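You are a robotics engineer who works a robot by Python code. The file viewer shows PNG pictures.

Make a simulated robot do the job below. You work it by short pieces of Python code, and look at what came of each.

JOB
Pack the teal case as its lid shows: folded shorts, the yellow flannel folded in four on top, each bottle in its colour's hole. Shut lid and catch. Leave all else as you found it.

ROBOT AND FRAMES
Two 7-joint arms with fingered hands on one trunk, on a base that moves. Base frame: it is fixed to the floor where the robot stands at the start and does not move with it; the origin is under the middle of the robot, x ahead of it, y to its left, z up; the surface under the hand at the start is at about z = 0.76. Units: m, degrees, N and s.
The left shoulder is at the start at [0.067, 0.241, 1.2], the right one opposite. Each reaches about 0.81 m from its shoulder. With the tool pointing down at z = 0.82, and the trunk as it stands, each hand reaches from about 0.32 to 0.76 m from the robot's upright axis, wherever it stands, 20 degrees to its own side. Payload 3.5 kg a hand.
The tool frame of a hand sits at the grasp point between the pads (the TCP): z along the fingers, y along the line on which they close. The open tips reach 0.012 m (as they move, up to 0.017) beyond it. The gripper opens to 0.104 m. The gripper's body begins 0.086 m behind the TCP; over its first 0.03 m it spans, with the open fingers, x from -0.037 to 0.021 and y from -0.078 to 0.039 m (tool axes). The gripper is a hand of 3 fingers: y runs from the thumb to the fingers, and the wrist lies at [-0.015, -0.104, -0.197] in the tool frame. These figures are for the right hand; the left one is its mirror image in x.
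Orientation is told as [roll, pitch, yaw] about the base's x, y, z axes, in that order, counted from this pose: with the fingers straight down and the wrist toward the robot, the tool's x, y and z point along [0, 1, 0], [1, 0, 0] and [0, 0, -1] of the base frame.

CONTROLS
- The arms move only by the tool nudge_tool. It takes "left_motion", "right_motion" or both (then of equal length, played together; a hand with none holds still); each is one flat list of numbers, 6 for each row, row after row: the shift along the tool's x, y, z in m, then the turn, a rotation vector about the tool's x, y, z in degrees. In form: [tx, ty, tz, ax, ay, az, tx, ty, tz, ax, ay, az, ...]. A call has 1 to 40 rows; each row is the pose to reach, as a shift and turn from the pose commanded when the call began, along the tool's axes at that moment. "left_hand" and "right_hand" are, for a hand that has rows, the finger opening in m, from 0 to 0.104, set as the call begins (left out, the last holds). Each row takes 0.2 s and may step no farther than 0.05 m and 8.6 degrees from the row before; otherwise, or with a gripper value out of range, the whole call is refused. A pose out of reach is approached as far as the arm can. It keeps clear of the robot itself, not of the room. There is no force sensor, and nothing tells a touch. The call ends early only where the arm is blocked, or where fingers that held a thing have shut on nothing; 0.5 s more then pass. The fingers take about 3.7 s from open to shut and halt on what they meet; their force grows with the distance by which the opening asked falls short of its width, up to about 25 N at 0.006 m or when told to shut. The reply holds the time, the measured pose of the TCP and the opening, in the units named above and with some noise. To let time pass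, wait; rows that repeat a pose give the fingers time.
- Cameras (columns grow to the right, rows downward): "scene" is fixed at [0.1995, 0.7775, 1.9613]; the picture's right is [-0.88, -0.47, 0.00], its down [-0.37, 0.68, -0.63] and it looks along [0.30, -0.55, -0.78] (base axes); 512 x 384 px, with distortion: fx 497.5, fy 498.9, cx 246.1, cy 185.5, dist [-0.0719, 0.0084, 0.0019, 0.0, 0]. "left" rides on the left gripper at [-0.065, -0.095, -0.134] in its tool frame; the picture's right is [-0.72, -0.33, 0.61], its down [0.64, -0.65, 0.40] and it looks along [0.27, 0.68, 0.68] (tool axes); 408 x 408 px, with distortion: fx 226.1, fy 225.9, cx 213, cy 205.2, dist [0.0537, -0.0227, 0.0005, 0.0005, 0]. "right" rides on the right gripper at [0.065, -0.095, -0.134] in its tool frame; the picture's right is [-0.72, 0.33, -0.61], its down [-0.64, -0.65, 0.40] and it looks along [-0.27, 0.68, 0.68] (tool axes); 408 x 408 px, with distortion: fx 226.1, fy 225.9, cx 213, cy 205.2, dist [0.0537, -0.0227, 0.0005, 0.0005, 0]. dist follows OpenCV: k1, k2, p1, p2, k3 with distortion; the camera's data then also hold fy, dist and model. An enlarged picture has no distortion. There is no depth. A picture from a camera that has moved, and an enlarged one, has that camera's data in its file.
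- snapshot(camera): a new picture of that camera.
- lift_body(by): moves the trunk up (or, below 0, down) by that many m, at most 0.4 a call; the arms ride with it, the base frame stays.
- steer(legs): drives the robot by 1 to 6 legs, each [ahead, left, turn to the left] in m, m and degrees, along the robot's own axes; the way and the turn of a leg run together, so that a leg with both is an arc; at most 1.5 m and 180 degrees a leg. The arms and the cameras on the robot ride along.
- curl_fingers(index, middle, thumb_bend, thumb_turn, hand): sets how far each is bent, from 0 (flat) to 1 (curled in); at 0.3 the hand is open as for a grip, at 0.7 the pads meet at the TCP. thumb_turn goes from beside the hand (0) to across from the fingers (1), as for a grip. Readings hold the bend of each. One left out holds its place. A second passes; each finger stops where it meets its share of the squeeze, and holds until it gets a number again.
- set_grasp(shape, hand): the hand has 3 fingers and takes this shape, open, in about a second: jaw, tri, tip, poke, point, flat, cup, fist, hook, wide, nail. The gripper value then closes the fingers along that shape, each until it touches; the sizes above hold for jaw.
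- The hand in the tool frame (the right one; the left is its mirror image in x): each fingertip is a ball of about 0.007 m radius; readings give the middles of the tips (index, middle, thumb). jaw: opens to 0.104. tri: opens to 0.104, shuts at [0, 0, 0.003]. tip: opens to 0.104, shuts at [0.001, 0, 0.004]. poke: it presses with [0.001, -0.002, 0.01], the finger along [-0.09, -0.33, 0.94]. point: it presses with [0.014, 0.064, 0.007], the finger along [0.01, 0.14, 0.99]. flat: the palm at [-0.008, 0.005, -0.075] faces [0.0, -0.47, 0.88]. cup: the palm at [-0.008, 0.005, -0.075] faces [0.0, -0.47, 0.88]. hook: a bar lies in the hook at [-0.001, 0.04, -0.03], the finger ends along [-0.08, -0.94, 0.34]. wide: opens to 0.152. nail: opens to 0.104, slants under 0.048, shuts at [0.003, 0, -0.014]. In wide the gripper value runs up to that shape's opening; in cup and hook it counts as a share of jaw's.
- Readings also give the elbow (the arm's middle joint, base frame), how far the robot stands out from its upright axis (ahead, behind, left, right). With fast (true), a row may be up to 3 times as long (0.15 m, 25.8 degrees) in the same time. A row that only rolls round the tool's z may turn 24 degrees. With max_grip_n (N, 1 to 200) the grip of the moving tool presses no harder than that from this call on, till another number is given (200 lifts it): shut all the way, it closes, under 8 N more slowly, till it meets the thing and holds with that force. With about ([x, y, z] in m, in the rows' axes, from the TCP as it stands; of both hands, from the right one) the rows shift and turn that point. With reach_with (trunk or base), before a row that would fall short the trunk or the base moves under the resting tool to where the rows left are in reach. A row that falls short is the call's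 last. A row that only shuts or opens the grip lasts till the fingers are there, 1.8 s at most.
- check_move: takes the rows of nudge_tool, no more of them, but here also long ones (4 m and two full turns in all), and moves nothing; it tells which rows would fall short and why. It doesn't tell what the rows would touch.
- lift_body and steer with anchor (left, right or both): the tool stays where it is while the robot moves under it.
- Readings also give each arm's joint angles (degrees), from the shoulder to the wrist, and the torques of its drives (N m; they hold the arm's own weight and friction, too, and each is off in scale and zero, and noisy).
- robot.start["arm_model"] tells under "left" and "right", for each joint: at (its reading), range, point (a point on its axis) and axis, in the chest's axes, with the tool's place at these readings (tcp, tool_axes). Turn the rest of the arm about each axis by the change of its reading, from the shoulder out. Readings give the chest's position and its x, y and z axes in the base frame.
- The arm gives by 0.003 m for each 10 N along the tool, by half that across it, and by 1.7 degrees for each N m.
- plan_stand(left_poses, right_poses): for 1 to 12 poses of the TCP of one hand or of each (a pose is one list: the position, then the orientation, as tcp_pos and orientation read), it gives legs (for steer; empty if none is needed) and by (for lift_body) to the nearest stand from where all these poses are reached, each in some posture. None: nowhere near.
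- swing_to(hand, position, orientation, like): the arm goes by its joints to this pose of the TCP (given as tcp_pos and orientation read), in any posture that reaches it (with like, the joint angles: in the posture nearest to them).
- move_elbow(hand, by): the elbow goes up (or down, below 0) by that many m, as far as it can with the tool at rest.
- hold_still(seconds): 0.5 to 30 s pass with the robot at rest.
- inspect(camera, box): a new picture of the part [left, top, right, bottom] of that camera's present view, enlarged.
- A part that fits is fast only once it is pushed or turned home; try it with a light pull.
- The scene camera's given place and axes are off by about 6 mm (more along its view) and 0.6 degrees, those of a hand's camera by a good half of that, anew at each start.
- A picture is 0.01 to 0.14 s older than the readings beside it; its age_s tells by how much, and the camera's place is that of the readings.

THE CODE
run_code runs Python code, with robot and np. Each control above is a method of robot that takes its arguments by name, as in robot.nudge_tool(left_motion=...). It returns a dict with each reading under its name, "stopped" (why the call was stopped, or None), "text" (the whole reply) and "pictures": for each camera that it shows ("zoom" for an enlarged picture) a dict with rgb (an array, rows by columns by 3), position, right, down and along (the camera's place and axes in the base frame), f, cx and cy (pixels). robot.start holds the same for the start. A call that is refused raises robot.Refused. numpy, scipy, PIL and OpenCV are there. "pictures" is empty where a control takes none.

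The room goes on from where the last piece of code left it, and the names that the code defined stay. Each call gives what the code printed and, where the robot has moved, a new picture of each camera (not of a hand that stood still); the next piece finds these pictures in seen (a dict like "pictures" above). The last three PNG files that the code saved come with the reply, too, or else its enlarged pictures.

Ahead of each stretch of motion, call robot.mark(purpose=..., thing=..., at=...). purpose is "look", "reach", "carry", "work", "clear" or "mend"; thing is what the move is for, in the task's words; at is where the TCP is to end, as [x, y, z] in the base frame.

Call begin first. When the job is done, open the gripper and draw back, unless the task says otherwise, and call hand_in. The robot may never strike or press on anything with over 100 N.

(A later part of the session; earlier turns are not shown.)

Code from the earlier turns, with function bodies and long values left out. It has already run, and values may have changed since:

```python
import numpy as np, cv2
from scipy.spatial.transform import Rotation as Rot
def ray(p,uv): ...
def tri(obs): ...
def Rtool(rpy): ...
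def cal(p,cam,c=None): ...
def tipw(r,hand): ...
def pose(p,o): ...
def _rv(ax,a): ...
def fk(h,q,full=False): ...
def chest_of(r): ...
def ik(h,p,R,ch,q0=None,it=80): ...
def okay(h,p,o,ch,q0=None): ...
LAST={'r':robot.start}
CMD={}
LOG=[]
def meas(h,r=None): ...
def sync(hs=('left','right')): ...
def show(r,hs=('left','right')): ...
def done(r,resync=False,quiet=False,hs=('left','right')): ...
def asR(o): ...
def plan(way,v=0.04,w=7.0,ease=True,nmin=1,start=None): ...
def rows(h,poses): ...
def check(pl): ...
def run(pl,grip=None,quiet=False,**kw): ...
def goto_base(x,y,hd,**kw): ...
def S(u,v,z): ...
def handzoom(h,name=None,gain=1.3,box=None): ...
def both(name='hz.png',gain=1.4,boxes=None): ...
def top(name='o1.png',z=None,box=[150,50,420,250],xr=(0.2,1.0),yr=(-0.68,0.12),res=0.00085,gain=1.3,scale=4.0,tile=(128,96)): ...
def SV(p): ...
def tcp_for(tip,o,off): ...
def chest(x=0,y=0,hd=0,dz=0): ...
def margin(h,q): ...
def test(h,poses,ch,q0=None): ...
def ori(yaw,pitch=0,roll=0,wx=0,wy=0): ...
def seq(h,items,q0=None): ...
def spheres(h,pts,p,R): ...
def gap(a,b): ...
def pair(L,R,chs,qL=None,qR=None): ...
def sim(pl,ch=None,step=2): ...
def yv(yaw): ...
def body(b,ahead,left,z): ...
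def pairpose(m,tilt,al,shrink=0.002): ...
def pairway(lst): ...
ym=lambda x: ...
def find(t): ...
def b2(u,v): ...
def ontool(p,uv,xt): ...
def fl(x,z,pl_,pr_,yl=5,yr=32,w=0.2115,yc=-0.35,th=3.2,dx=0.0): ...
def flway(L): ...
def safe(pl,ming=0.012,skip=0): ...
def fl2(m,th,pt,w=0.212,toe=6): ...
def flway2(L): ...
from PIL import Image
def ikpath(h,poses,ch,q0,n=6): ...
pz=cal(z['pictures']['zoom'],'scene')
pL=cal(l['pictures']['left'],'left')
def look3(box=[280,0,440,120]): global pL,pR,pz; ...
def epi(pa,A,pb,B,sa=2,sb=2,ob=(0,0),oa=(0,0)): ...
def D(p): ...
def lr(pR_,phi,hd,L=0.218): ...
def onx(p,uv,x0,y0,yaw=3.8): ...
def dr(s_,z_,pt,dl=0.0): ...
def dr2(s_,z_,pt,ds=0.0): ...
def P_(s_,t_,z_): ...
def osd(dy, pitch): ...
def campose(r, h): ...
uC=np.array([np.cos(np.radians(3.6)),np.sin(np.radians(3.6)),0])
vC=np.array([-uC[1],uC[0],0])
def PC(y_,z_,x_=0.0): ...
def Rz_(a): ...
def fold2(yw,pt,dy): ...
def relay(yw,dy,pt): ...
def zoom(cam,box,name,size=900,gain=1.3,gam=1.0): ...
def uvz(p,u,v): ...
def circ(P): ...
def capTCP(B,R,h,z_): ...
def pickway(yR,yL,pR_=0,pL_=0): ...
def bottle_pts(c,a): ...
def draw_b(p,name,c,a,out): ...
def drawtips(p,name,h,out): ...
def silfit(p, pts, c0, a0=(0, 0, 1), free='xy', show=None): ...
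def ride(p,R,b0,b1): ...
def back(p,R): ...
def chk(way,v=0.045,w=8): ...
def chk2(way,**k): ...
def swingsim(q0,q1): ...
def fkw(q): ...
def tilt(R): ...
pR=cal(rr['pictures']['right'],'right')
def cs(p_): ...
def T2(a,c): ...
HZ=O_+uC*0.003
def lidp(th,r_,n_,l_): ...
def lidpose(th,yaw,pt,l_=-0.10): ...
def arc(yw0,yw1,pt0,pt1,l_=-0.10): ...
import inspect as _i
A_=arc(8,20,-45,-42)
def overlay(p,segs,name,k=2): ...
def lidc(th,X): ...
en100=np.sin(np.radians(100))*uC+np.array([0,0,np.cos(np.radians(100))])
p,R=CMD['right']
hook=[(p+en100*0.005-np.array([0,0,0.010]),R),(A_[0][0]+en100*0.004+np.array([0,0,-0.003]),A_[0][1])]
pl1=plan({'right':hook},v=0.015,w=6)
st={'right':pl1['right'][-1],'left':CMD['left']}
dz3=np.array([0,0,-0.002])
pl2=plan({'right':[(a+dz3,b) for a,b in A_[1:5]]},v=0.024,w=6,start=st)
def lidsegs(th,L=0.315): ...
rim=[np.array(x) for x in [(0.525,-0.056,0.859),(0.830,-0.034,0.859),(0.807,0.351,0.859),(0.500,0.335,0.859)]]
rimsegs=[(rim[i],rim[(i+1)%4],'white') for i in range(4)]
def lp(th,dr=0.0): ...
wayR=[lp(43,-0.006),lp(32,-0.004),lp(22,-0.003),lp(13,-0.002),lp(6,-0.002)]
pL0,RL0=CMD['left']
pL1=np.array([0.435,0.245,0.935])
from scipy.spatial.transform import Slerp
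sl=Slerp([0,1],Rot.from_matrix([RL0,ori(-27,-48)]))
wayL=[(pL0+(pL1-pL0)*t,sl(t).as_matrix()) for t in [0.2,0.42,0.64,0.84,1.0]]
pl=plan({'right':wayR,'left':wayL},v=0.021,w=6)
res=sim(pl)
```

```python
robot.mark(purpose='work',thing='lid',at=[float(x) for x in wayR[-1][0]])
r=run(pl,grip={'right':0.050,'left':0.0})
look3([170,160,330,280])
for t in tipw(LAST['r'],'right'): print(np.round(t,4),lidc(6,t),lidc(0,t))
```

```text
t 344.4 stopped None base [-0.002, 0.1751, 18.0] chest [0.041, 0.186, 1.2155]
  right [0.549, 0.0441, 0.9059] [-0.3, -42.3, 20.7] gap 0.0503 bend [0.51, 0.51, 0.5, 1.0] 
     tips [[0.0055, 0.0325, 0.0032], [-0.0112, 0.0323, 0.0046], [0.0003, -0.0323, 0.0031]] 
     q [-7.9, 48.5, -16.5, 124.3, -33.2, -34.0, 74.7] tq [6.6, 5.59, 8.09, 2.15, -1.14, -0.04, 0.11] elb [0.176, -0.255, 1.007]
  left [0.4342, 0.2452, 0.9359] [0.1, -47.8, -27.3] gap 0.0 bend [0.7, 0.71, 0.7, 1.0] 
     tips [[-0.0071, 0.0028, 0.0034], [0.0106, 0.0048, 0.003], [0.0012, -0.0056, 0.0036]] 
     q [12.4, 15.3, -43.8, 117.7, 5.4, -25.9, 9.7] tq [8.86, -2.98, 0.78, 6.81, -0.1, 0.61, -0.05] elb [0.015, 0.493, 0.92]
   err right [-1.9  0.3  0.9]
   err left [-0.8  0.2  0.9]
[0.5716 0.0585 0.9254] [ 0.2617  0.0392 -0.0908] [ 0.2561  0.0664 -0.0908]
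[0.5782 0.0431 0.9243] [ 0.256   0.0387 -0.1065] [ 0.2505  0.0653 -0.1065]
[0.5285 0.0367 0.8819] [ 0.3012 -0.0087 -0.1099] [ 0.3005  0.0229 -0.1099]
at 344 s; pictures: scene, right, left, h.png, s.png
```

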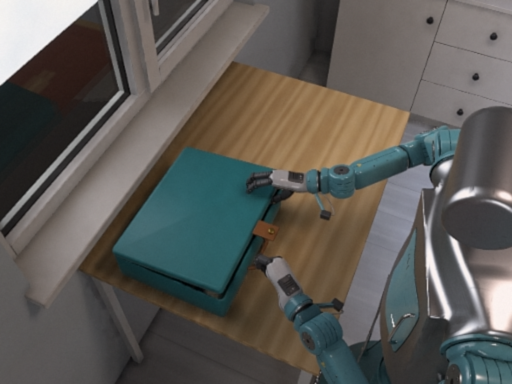

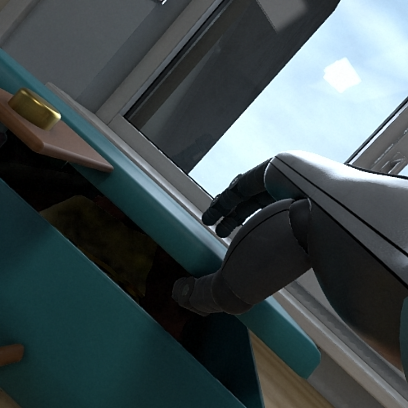

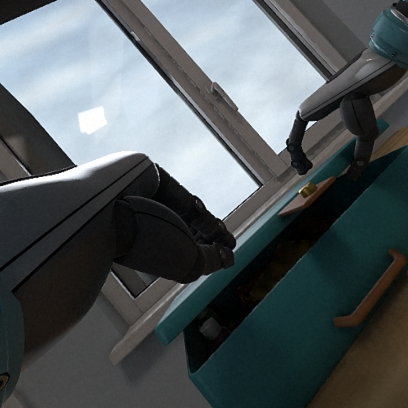

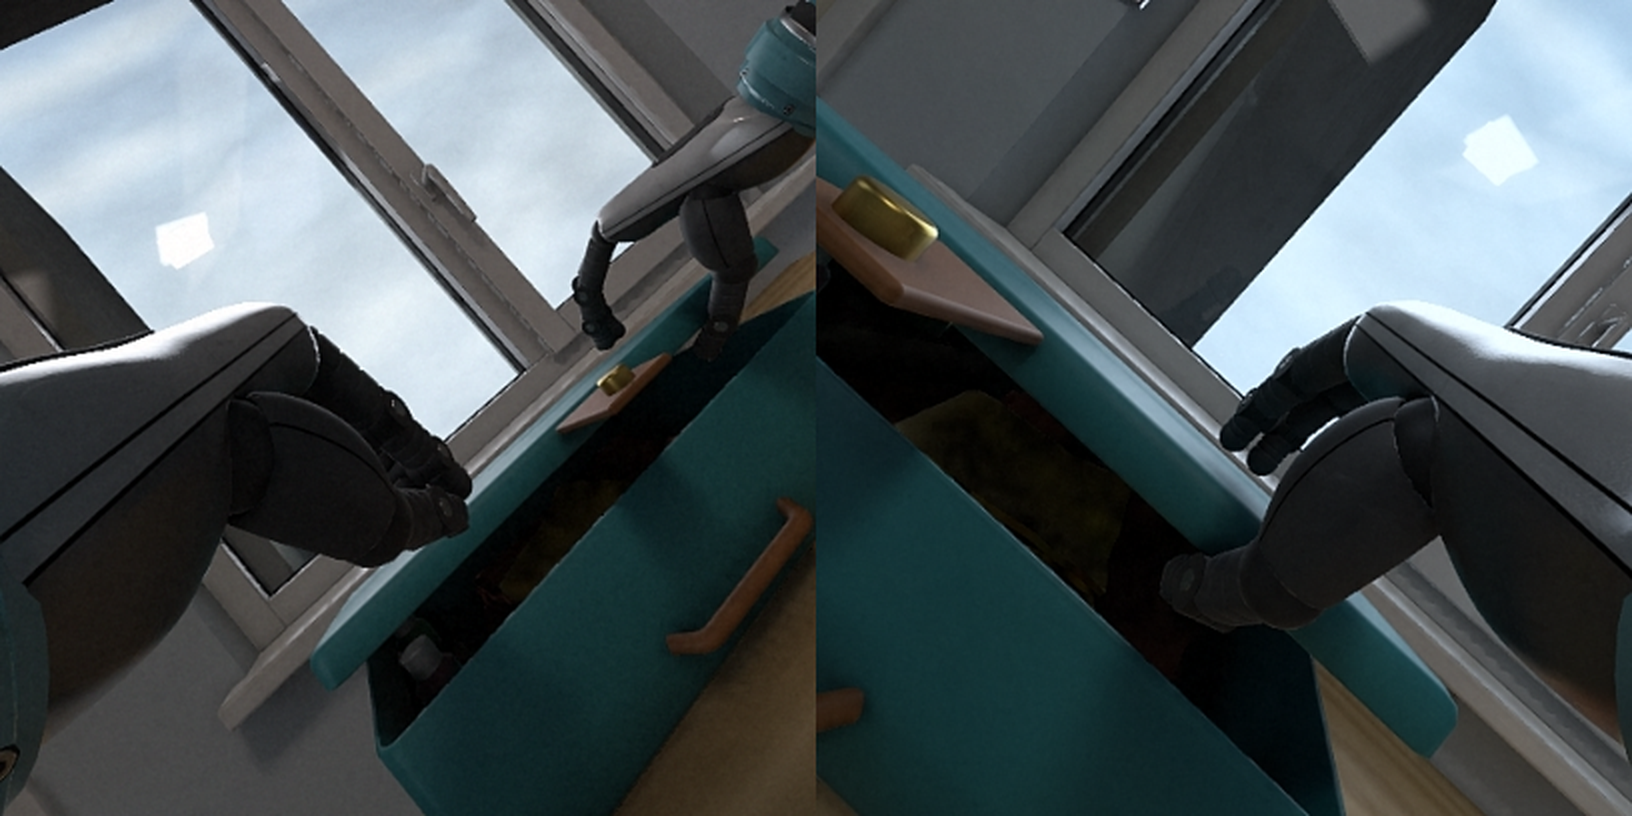

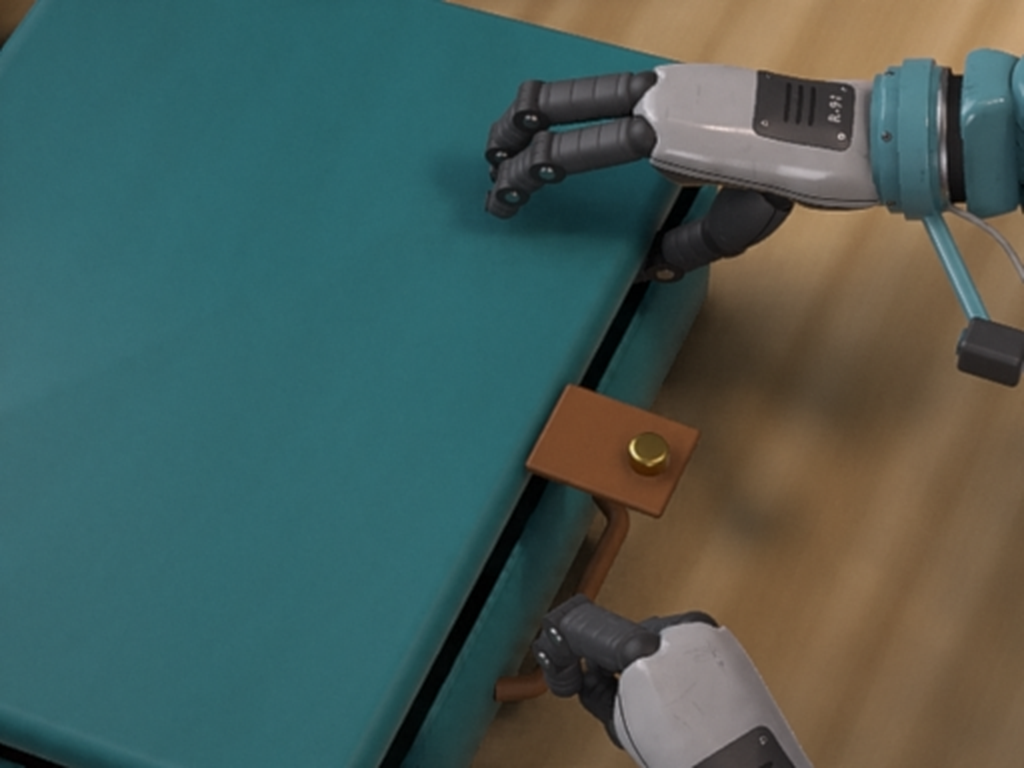

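```python
p,R=CMD['right']; th0=tipw(LAST['r'],'right')[2]; c0=lidc(0,th0)
def thp(r_,z_): return p-uC*(r_-c0[0])+np.array([0,0,z_-th0[2]])
way=[(thp(0.304,0.8735),R),(thp(0.311,0.869),R),(thp(0.318,0.8675),R),(thp(0.324,0.863),R),(thp(0.328,0.854),R),(thp(0.329,0.8445),R)]
pl=plan({'right':way},v=0.0075,w=6)
if safe(pl):
    robot.mark(purpose='work',thing='lid',at=[float(x) for x in way[-1][0]])
    r=run(pl)
look3([170,160,330,280])
for t in tipw(LAST['r'],'right'): print(np.round(t,4),lidc(0,t))
```

```text
min gap 0.175 at 0 elbow z min {'left': np.float64(0.92), 'right': np.float64(0.989)}
9 rows: every row is in reach
right fingertips at the last pose, as now bent (base frame): [[0.544, 0.056, 0.888], [0.55, 0.04, 0.888], [0.5, 0.034, 0.845]]
t 346.7 stopped None base [-0.002, 0.1751, 18.0] chest [0.0408, 0.1859, 1.2155]
  right [0.5213, 0.0416, 0.8724] [-0.5, -42.8, 20.8] gap 0.0517 bend [0.5, 0.5, 0.51, 1.0] 
     tips [[0.0055, 0.0328, 0.004], [-0.0112, 0.0344, 0.0038], [0.0003, -0.0323, 0.0031]] 
     q [-15.8, 40.8, -13.1, 122.2, -44.6, -27.6, 77.6] tq [1.58, 4.38, 2.75, 1.39, 0.05, 0.06, 0.08] elb [0.132, -0.24, 0.988]
   err right [-1.2 -0.4  4.8]
[0.5444 0.0562 0.8917] [ 0.2834  0.0327 -0.0913]
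[0.5512 0.041  0.8931] [ 0.2775  0.0341 -0.107 ]
[0.501  0.0342 0.8482] [ 0.3281 -0.0108 -0.1106]
at 347 s; pictures: scene, right, h.png, s.png
```

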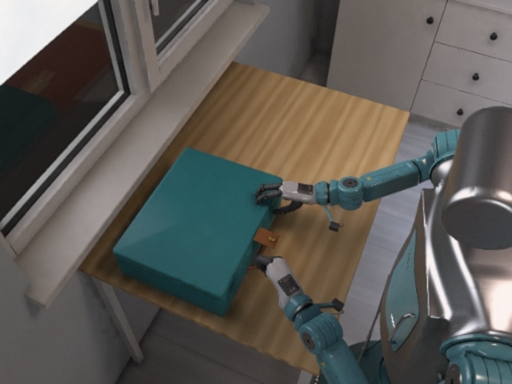

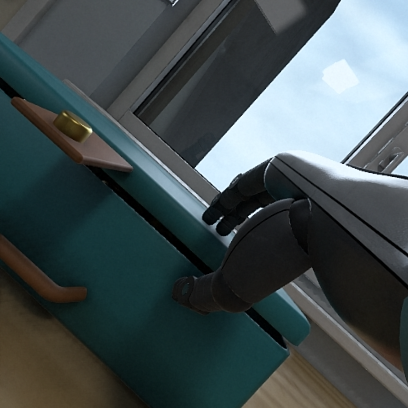

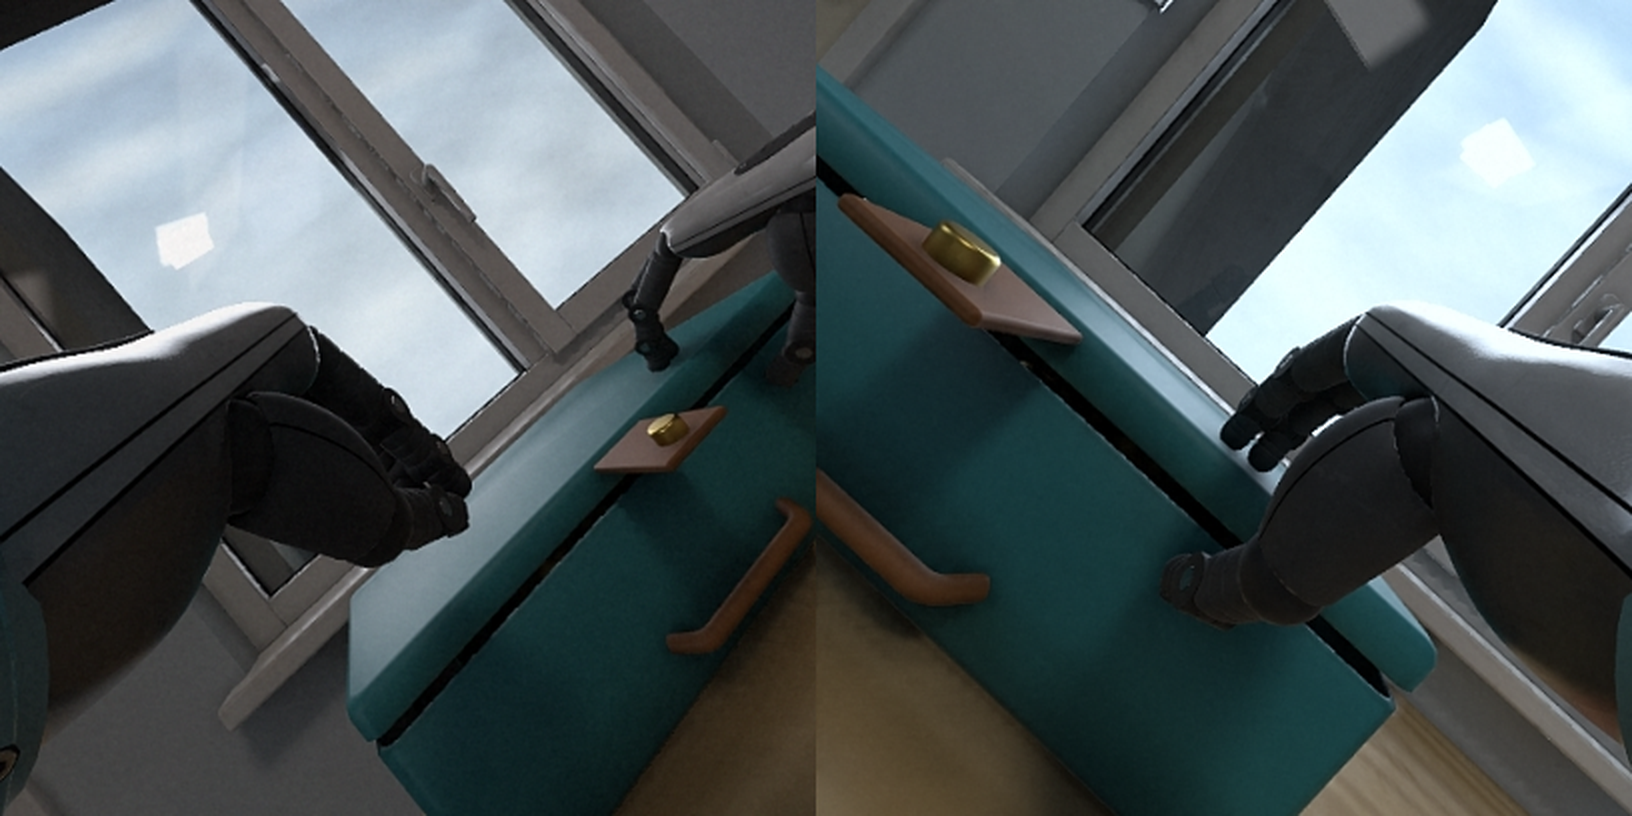

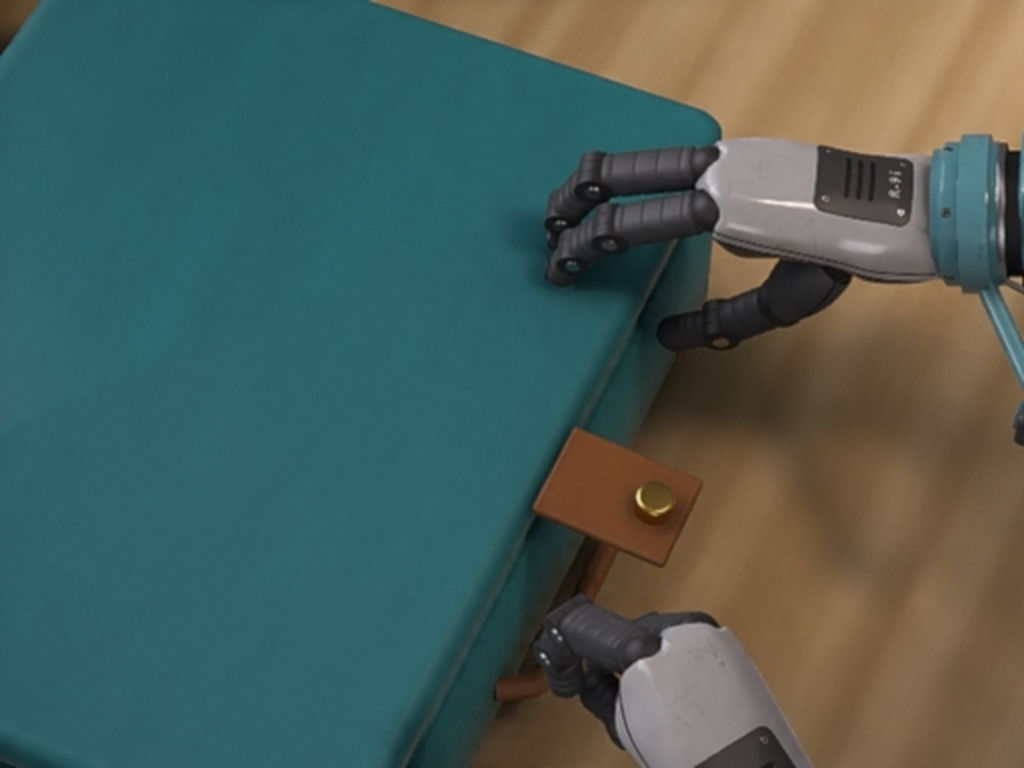

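```python
pa=zoom('scene',[105,235,245,320],'a.png',size=1400,gain=2.2,gam=0.8)
pb=zoom('left',[150,220,370,408],'b.png',size=1200,gain=2.0,gam=0.7)
pc=zoom('right',[150,240,330,408],'c.png',size=1000,gain=2.0,gam=0.7)
```

```text
at 347 s; pictures: a.png, b.png, c.png
```

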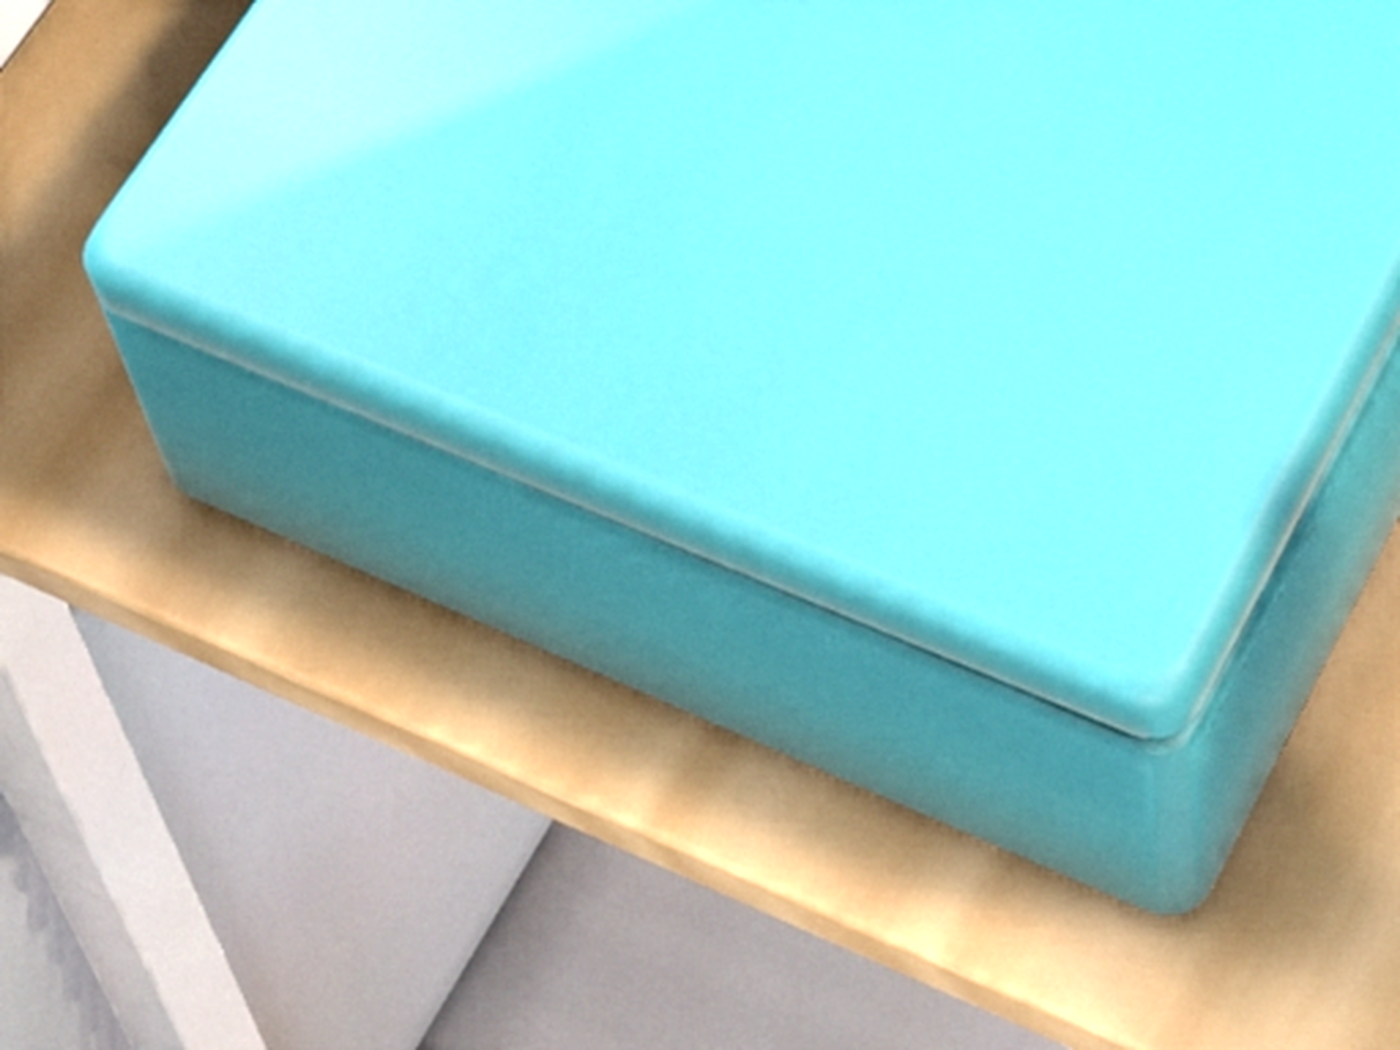

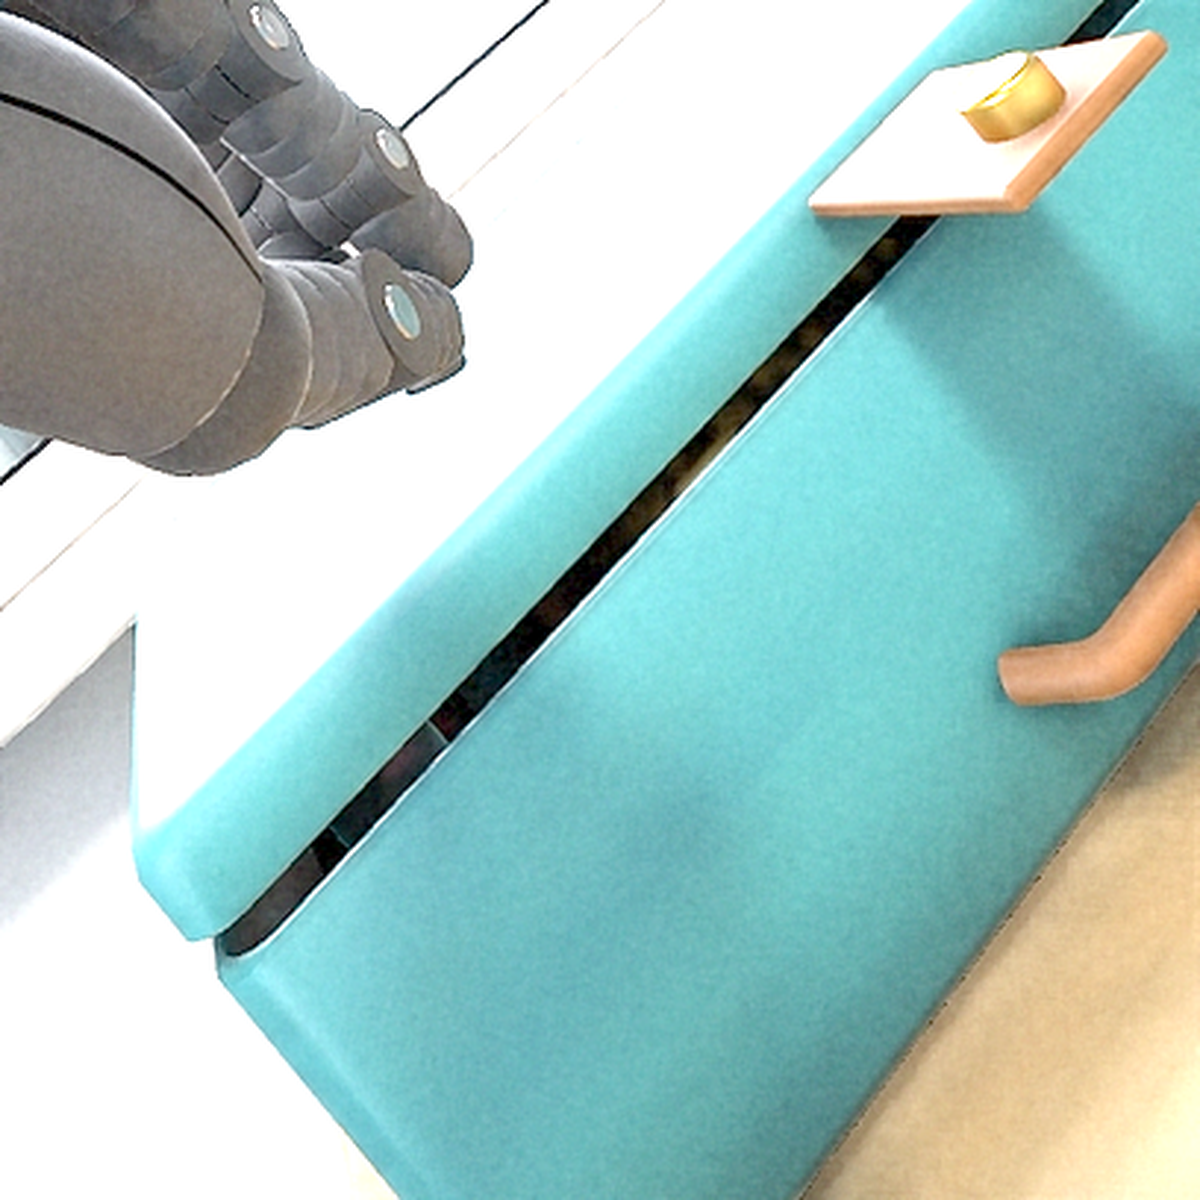

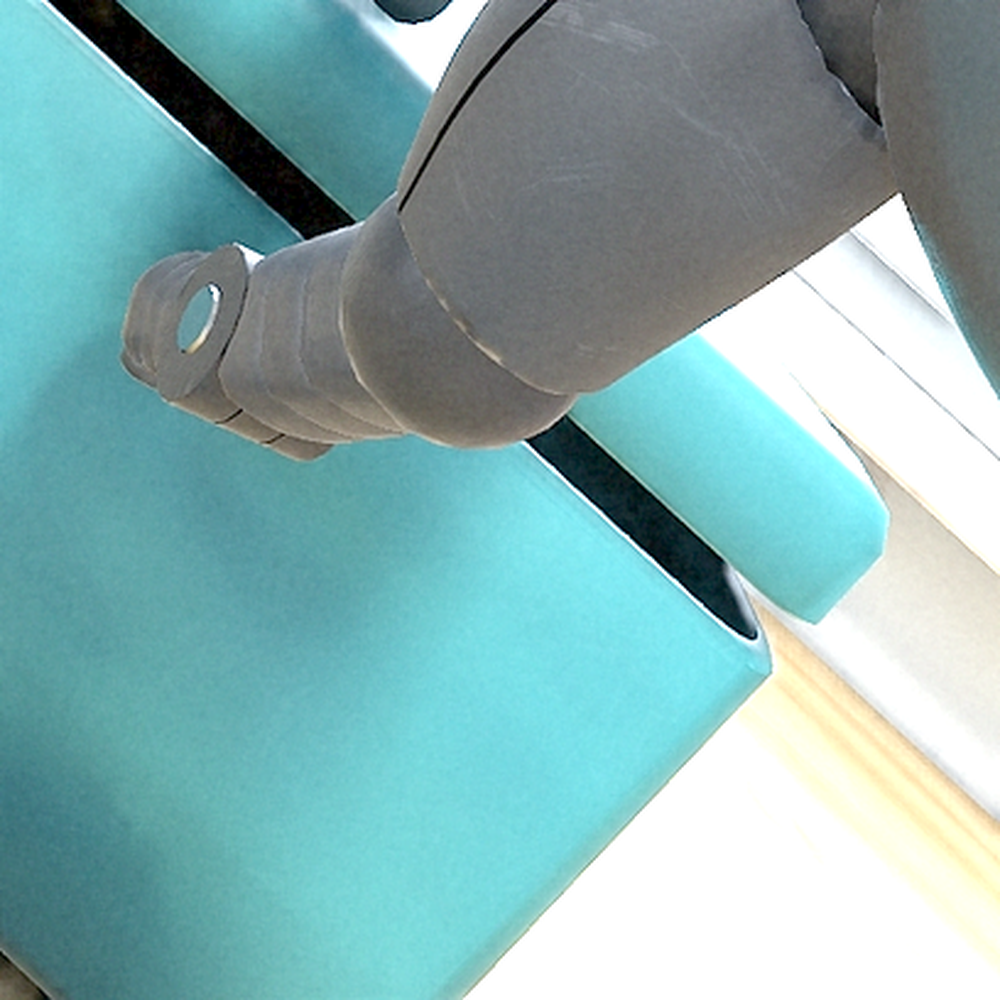

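```python
for i,x in enumerate(LOG[-8:]): print(i-8,x['clock'],list(x['pictures'].keys()))
cand=[x for x in LOG[-8:] if 'left' in x['pictures']]
print([x['clock'] for x in cand])
def crop(p,box,k,name,gain=1.6):
    im=Image.fromarray(np.clip(p['rgb']*float(gain),0,255).astype(np.uint8)).crop(box).resize(((box[2]-box[0])*k,(box[3]-box[1])*k),Image.BICUBIC); im.save(name)
```

```text
-8 329.3 []
-7 331.0 []
-6 333.4 []
-5 335.1 []
-4 337.5 []
-3 341.1 []
-2 344.4 []
-1 346.7 []
[]
at 347 s; pictures: none, as the robot has not moved
```

```python
def tpose(r,h): return np.array(r[h+'_tcp_pos']),Rtool(tuple(r[h+'_orientation']))
pn,Rn=tpose(LOG[-1],'left')
def camat(r):
    p_,R_=tpose(r,'left'); q=dict(pL); M=R_@Rn.T
    q['position']=p_+M@(np.array(pL['position'])-pn)
    for k in ('right','down','along'): q[k]=M@np.array(pL[k])
    return q
c1=camat(LOG[-5]); c2=camat(LOG[-4]); c0_=camat(LOG[-7])
print('pink top',tri([(c1,(558/2-0.25,553/2-0.25)),(c2,(742/3-0.33,659/3-0.33)),(c0_,(428/2-0.25,494/2-0.25))]))
print('pink top',tri([(c1,(558/2-0.25,553/2-0.25)),(c2,(742/3-0.33,659/3-0.33))]))
sc=cal(robot.snapshot(camera='scene')['pictures']['scene'],'scene')
print('pink w scene',tri([(c1,(558/2-0.25,553/2-0.25)),(c2,(742/3-0.33,659/3-0.33)),(sc,(187.3,274.3))]))
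print('green',tri([(c1,(468/2-0.25,417/2-0.25)),(c0_,(361/2-0.25,343/2-0.25)),(sc,(147,259))]))
# rim and lid lower edge at the front, from the zooms
def onplane(p,uv,P0,n):
    o,d=ray(p,uv); return o+d*((P0-o)@n)/(d@n)
for r_ in (0.311,):
    P0=HZ-uC*r_
    for nm,p,uv in [('rim R',pc,(640,545)),('lid R',pc,(665,505)),('rim R2',pc,(180,128)),('lid R2',pc,(210,92)),('rim L',pb,(610,572)),('lid L',pb,(590,552)),('rim L2',pb,(340,868)),('lid L2',pb,(320,840))]:
        X=onplane(p,uvz(p,*uv),P0,uC); print(nm,np.round(X,4))
```

```text
pink top (array([0.6126, 0.3123, 0.8495]), array([0.0014, 0.0016, 0.0029]))
pink top (array([0.6116, 0.3121, 0.8482]), array([0.0001, 0.0001]))
pink w scene (array([0.6115, 0.3117, 0.8488]), array([0.0003, 0.0007, 0.0009]))
green (array([0.7277, 0.3216, 0.846 ]), array([0.0007, 0.0004, 0.0003]))
rim R [ 0.5222 -0.0307  0.8604]
lid R [ 0.5221 -0.0295  0.8665]
rim R2 [0.5171 0.051  0.8597]
lid R2 [0.517  0.0513 0.866 ]
rim L [0.5051 0.2414 0.8586]
lid L [0.5051 0.2418 0.864 ]
rim L2 [0.5006 0.3122 0.8578]
lid L2 [0.5007 0.3118 0.8637]
at 347 s; pictures: none, as the robot has not moved
```

```python
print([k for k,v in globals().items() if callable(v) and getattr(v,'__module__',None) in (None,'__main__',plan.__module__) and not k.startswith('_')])
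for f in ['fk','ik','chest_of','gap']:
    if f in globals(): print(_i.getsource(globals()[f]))
pa=zoom('scene',[240,215,295,256],'a.png',size=1100,gain=1.5,gam=0.9)
pb=zoom('left',[285,185,375,250],'b.png',size=1100,gain=1.7,gam=0.8)
pc=zoom('right',[0,85,145,195],'c.png',size=1100,gain=1.7,gam=0.8)
```

```text
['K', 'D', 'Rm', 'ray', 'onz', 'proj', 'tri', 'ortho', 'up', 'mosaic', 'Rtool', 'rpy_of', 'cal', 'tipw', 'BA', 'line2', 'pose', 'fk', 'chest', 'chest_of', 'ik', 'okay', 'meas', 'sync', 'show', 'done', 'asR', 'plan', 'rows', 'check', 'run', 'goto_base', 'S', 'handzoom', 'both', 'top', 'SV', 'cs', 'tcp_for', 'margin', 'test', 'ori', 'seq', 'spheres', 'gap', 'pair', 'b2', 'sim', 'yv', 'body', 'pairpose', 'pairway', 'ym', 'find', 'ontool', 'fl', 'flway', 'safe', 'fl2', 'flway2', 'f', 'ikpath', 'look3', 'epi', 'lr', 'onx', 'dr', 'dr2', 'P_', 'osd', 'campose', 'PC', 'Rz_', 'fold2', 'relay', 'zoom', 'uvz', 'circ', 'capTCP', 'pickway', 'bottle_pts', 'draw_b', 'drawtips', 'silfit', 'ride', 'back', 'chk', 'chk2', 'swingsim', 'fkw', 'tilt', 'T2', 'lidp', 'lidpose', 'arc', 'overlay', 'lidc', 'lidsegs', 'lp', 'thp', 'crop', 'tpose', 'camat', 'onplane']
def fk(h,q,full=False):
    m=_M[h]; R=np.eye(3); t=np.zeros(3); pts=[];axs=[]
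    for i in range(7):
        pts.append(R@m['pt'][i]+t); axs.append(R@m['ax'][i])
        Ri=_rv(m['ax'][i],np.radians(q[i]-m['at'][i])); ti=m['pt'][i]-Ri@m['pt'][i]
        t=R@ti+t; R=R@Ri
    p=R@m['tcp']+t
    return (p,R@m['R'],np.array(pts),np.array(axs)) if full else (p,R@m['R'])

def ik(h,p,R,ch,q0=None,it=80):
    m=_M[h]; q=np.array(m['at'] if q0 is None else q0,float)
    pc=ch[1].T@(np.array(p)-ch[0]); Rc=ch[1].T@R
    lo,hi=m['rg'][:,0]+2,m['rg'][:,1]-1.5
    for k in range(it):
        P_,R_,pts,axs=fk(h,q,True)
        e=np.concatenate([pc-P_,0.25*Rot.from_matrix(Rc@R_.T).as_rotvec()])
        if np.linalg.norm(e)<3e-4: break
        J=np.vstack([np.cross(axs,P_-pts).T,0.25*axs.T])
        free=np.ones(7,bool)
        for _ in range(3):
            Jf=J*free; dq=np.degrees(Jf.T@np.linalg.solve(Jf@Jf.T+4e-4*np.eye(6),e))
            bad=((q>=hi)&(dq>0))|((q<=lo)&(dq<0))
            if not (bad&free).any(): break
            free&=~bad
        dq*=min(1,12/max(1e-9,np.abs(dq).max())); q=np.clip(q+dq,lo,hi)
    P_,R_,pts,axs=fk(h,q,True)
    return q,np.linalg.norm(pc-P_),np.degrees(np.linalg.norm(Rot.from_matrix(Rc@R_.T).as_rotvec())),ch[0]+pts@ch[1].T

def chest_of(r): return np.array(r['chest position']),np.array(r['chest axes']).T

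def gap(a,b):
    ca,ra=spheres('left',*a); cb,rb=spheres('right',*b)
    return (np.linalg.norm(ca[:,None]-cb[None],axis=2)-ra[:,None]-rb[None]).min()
at 347 s; pictures: a.png, b.png, c.png
```

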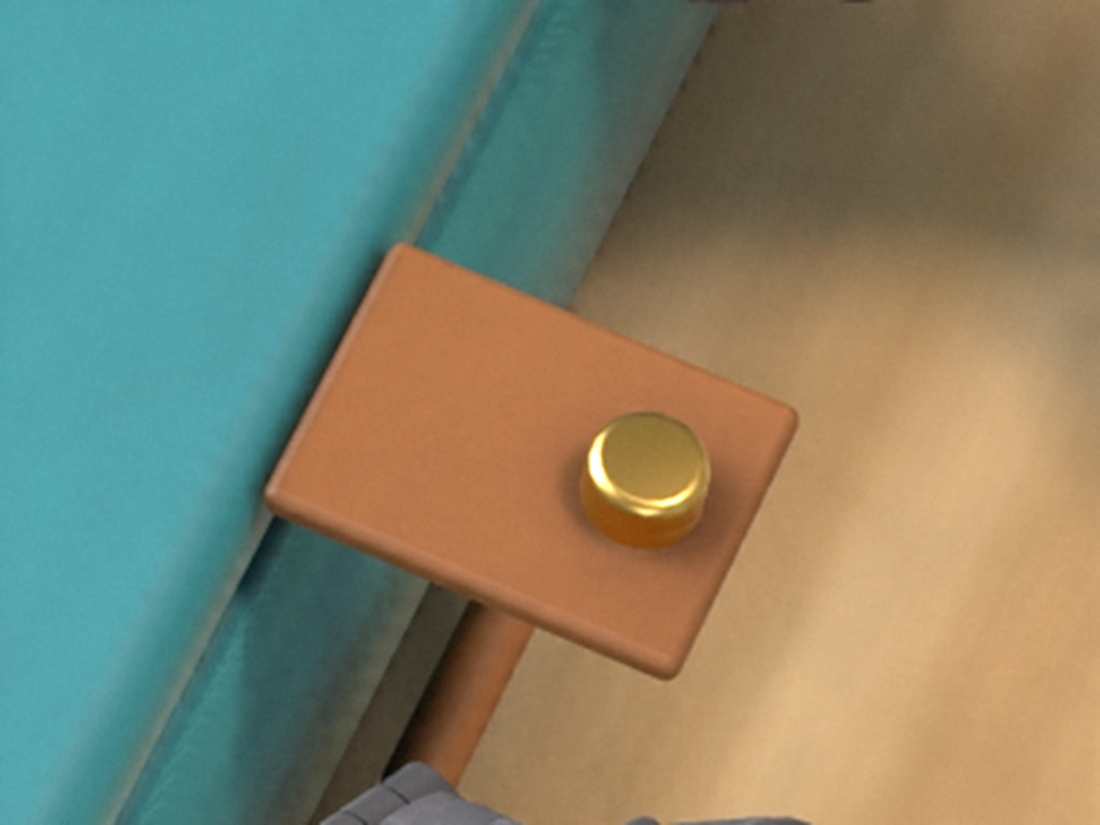

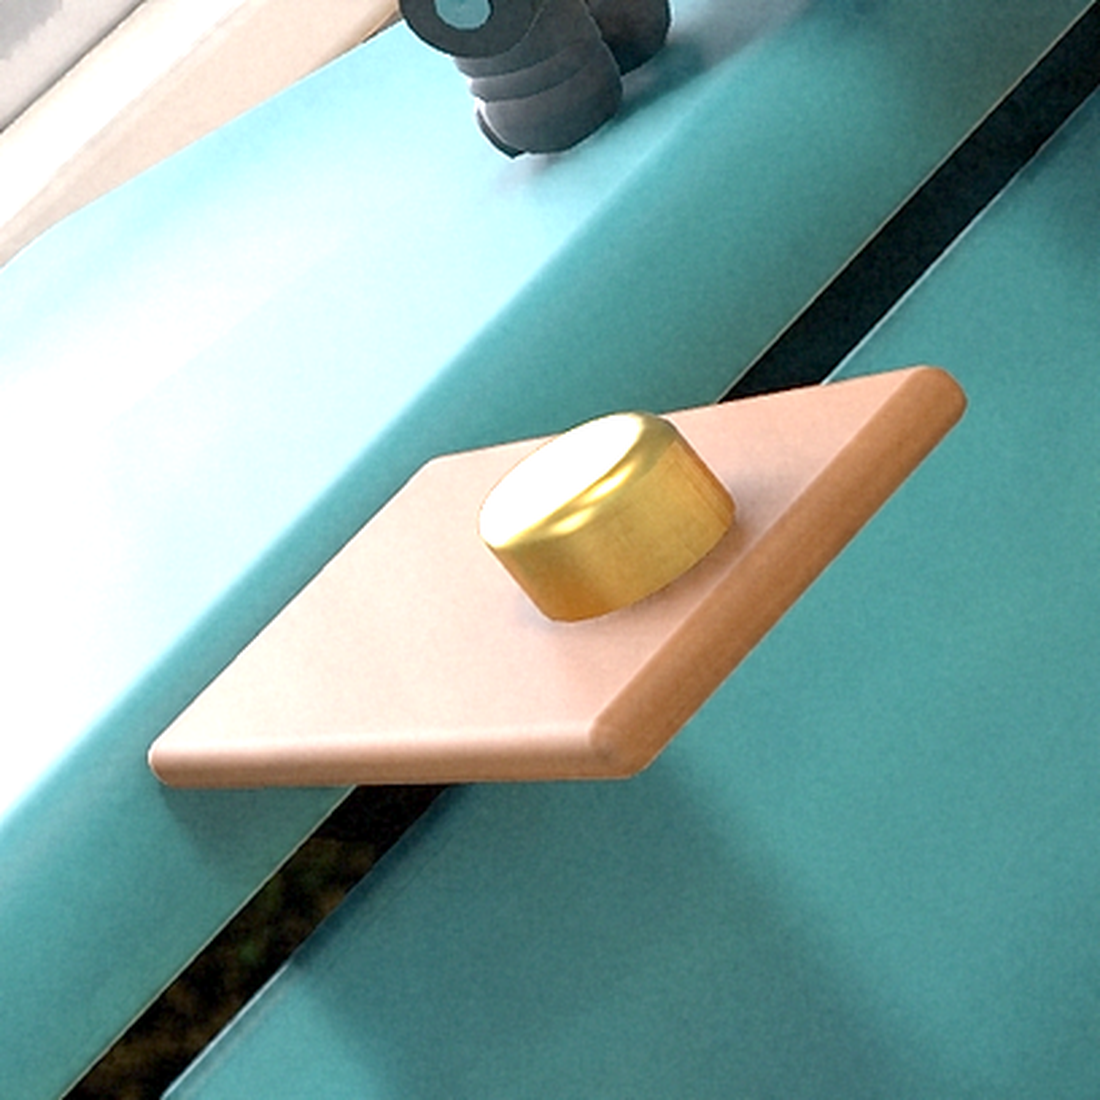

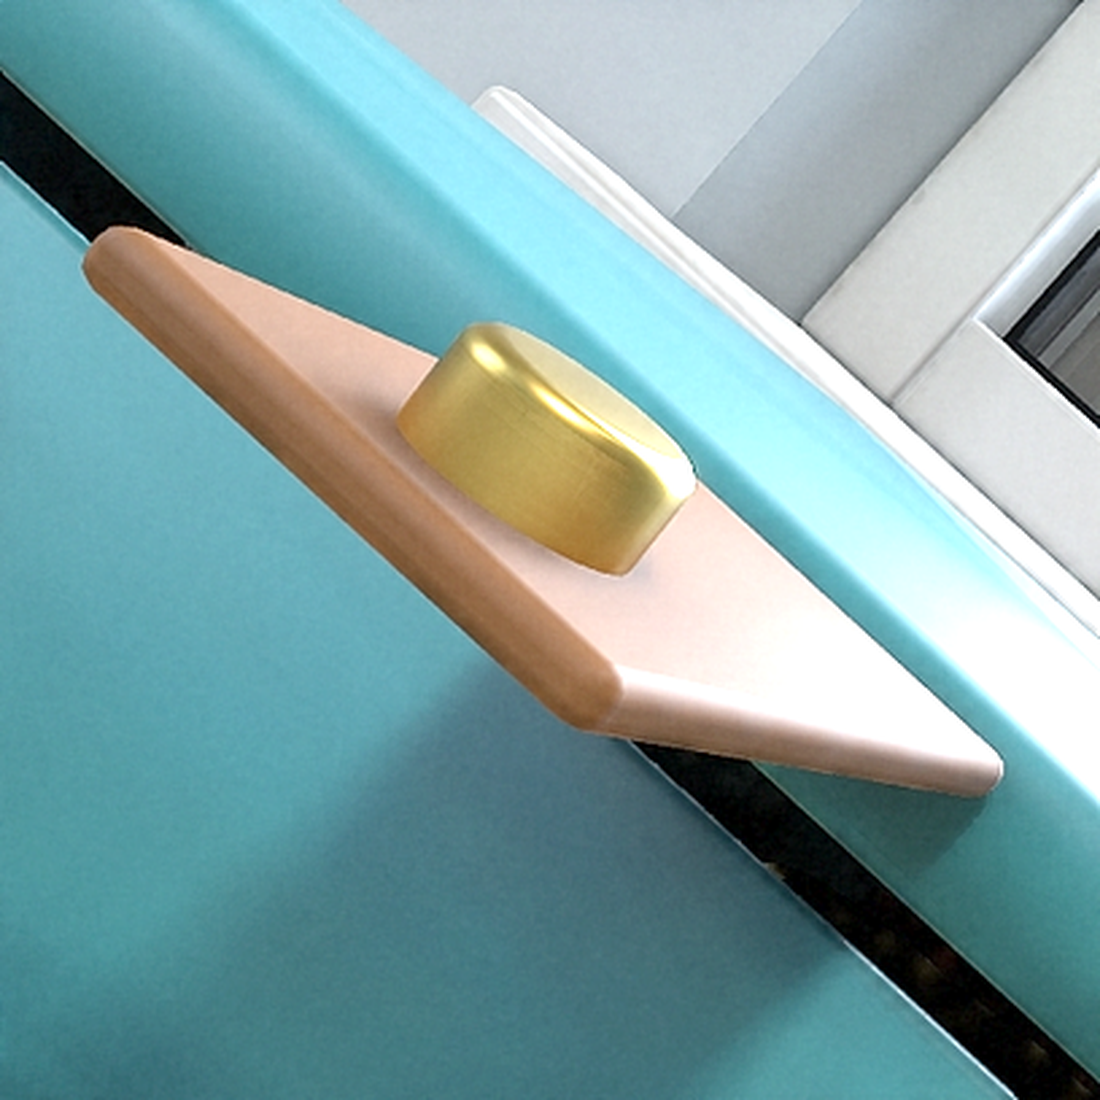

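```python
obs={'tipL':((672,668),(615,752),(110,255)),'tipR':((792,418),(942,392),(592,697)),'hingeL':((272,498),(165,765),None),'hingeR':((400,248),(435,470),(985,775)),'knob':((648,458),(565,478),(585,395))}
for k,(a,b,c) in obs.items():
    o=[(pa,uvz(pa,*a)),(pb,uvz(pb,*b))]+([(pc,uvz(pc,*c))] if c else [])
    X,res=tri(o); s=''
    if c: X2,r2=tri(o[1:]); s=(np.round(X2,4),r2,lidc(0,X2))
    print(k,np.round(X,4),res,lidc(0,X),s)
# gravity model per joint from free readings, then the force at the fingertips
def JT(r,h):
    ch=chest_of(r); P_,R_,pts,axs=fk(h,np.array(r[h+'_joint angles']),True)
    pts=ch[0]+pts@ch[1].T; axs=axs@ch[1].T; P_=ch[0]+ch[1]@P_
    return P_,pts,axs,ch[1]@R_
def greg(r,h):
    P_,pts,axs,R_=JT(r,h); cols=[]
    masses=[(pts[1]+pts[3])/2,pts[3],(pts[3]+pts[5])/2,pts[5],P_-R_[:,2]*0.1,P_-R_[:,1]*0.1,P_-R_[:,0]*0.1,P_]
    first=[3,3,5,5,7,7,7,7]
    for m,fj in zip(masses,first):
        t=np.cross(axs,m-pts)[:,2]*9.81; t[fj:]=0; cols.append(t)
    return np.array(cols).T
GM={}
for h in ('left','right'):
    rs=[x for x in LOG[-120:-1] if h+'_joint torques' in x]
    A=np.vstack([np.hstack([greg(x,h),np.eye(7)]) for x in rs]); b=np.concatenate([x[h+'_joint torques'] for x in rs])
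    w=np.ones(len(b))
    for _ in range(8):
        c=np.linalg.lstsq(A*w[:,None],b*w,rcond=None)[0]; e=b-A@c; w=1/np.sqrt(1+(e/0.4)**2)
    GM[h]=c; print(h,np.round(np.median(np.abs(e.reshape(-1,7)),0),2))
def force(r,h):
    P_,pts,axs,R_=JT(r,h); e=np.array(r[h+'_joint torques'])-np.hstack([greg(r,h),np.eye(7)])@GM[h]
    J=np.cross(axs,P_-pts); return np.round(np.linalg.lstsq(J,e,rcond=None)[0],1)
for x in LOG[-5:]: print(x['clock'],force(x,'left'),force(x,'right'))
```

```text
tipL [0.4484 0.1568 0.8771] [0.0008 0.0009 0.0009] [0.3729 0.0181 0.015 ] (array([0.4493, 0.1571, 0.8769]), array([0.0007, 0.0007]), array([0.3719, 0.0179, 0.0153]))
tipR [0.451  0.1157 0.8772] [0.0006 0.0009 0.0008] [ 0.3728  0.0182 -0.0261] (array([0.4518, 0.1159, 0.877 ]), array([0.0007, 0.0007]), array([ 0.3721,  0.018 , -0.026 ]))
hingeL [0.503  0.1607 0.8814] [0.0003 0.0003] [0.3182 0.0224 0.0155] 
hingeR [0.506  0.1194 0.8822] [0.0005 0.0005 0.0002] [ 0.3177  0.0232 -0.0259] (array([0.5067, 0.1196, 0.8821]), array([0.0001, 0.0001]), array([ 0.317 ,  0.0231, -0.0258]))
knob [0.4616 0.1373 0.8889] [0.0006 0.0009 0.0006] [ 0.361   0.0299 -0.0053] (array([0.462 , 0.1376, 0.8888]), array([0.0007, 0.0007]), array([ 0.3605,  0.0298, -0.0049]))
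left [0.4  0.55 0.31 0.23 0.08 0.05 0.03]
right [0.94 0.24 0.58 0.2  0.09 0.07 0.02]
335.1 [-1.4  0.4  2.4] [-0.7  0.1  0.6]
337.5 [ 2.4 -1.7 -0.7] [6.1 0.8 1.5]
341.1 [ 0.1 -1.5 -0.4] [2.8 0.7 0.7]
344.4 [ 4.1 -2.1  0.4] [-5.3 -7.9  2. ]
346.7 [ 2.1 -1.3  0.8] [-11.9  -6.1  -3.5]
at 347 s; pictures: none, as the robot has not moved
```

```python
TIPL=np.array(LAST['r']['left_fingertips'])
def flapc(phi,Hz):
    f_=np.radians(phi); e=-uC*np.cos(f_)-np.array([0,0,np.sin(f_)]); m=-uC*np.sin(f_)+np.array([0,0,np.cos(f_)])
    H=lidp(0,0.319,0,-0.005); H[2]=Hz; return H,e,m
def pushpose(phi,pt,Hz=0.875,yaw=-25,off=0.0,rho=0.040,lat=0.005):
    H,e,m=flapc(phi,Hz); R=ori(yaw,pt); T=TIPL@R.T; cen=T.mean(0)
    base=H+e*rho+vC*lat-(cen-m*(cen@m)); need=[]
    for t in T:
        q=base+t-H; d=np.hypot(q@e-0.0425,q@vC)
        hk=0.011+(0.007 if d<0.007 else np.sqrt(max(0,0.007**2-(d-0.007)**2))) if d<0.014 else -1
        need.append(max(hk,0.009)-q@m)
    return base+m*(max(need)+off),R,int(np.argmax(need))
for phi,pt in [(5,-44),(25,-46),(45,-49),(65,-52),(80,-55),(90,-56)]:
    p_,R_,k=pushpose(phi,pt); print(phi,np.round(p_,4),k,[lidc(0,p_+R_@t) for t in TIPL])
hov=pushpose(5,-44,Hz=0.8805,off=0.010)
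pR0,RR0=CMD['right']
wayL=[((0.447,0.185,0.925),ori(-26,-46)),(hov[0],hov[1])]
wayR=[(pR0+np.array([0,0,-0.004]),RR0),(pR0+np.array([0,0,-0.006]),RR0)]
pl=plan({'left':wayL,'right':wayR},v=0.028,w=6)
print(safe(pl))
full=plan({'left':[pushpose(a,b)[:2] for a,b in [(5,-44),(25,-46),(45,-49),(65,-52),(80,-55),(90,-56)]]},v=0.02,start={'left':hov[:2],'right':CMD['right']})
print(safe({'left':pl['left']+full['left']}))
```

```text
5 [0.4577 0.1421 0.8955] 2 [array([ 0.3624,  0.0362, -0.008 ]), array([0.3546, 0.0377, 0.0064]), array([0.3653, 0.03  , 0.0016])]
25 [0.4545 0.1419 0.8784] 2 [array([ 0.3656,  0.0193, -0.008 ]), array([0.3578, 0.0208, 0.0065]), array([0.3683, 0.0129, 0.0015])]
45 [0.4579 0.1422 0.8614] 2 [array([ 0.3622,  0.0026, -0.0079]), array([0.3545, 0.0041, 0.0066]), array([ 0.3646, -0.0042,  0.0014])]
65 [0.4673 0.1428 0.8472] 2 [array([ 0.3528, -0.0113, -0.0079]), array([ 0.3452, -0.0099,  0.0066]), array([ 0.3549, -0.0184,  0.0012])]
80 [0.4742 0.1433 0.84  ] 1 [array([ 0.3459, -0.0182, -0.0078]), array([ 0.3383, -0.0168,  0.0067]), array([ 0.3477, -0.0256,  0.0011])]
90 [0.4793 0.1436 0.8362] 1 [array([ 0.3408, -0.022 , -0.0078]), array([ 0.3333, -0.0205,  0.0068]), array([ 0.3424, -0.0295,  0.0011])]
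min gap 0.082 at 5 elbow z min {'left': np.float64(0.913), 'right': np.float64(0.985)}
6 rows: every row is in reach
left fingertips at the last pose, as now bent (base frame): [[0.458, 0.134, 0.912], [0.465, 0.15, 0.913], [0.454, 0.144, 0.906]]
right fingertips at the last pose, as now bent (base frame): [[0.544, 0.057, 0.882], [0.551, 0.041, 0.883], [0.5, 0.034, 0.839]]
True
min gap 0.082 at 5 elbow z min {'left': np.float64(0.913), 'right': np.float64(0.988)}
12 rows: every row is in reach
left fingertips at the last pose, as now bent (base frame): [[0.481, 0.136, 0.838], [0.488, 0.152, 0.84], [0.478, 0.145, 0.831]]
True
at 347 s; pictures: scene
```

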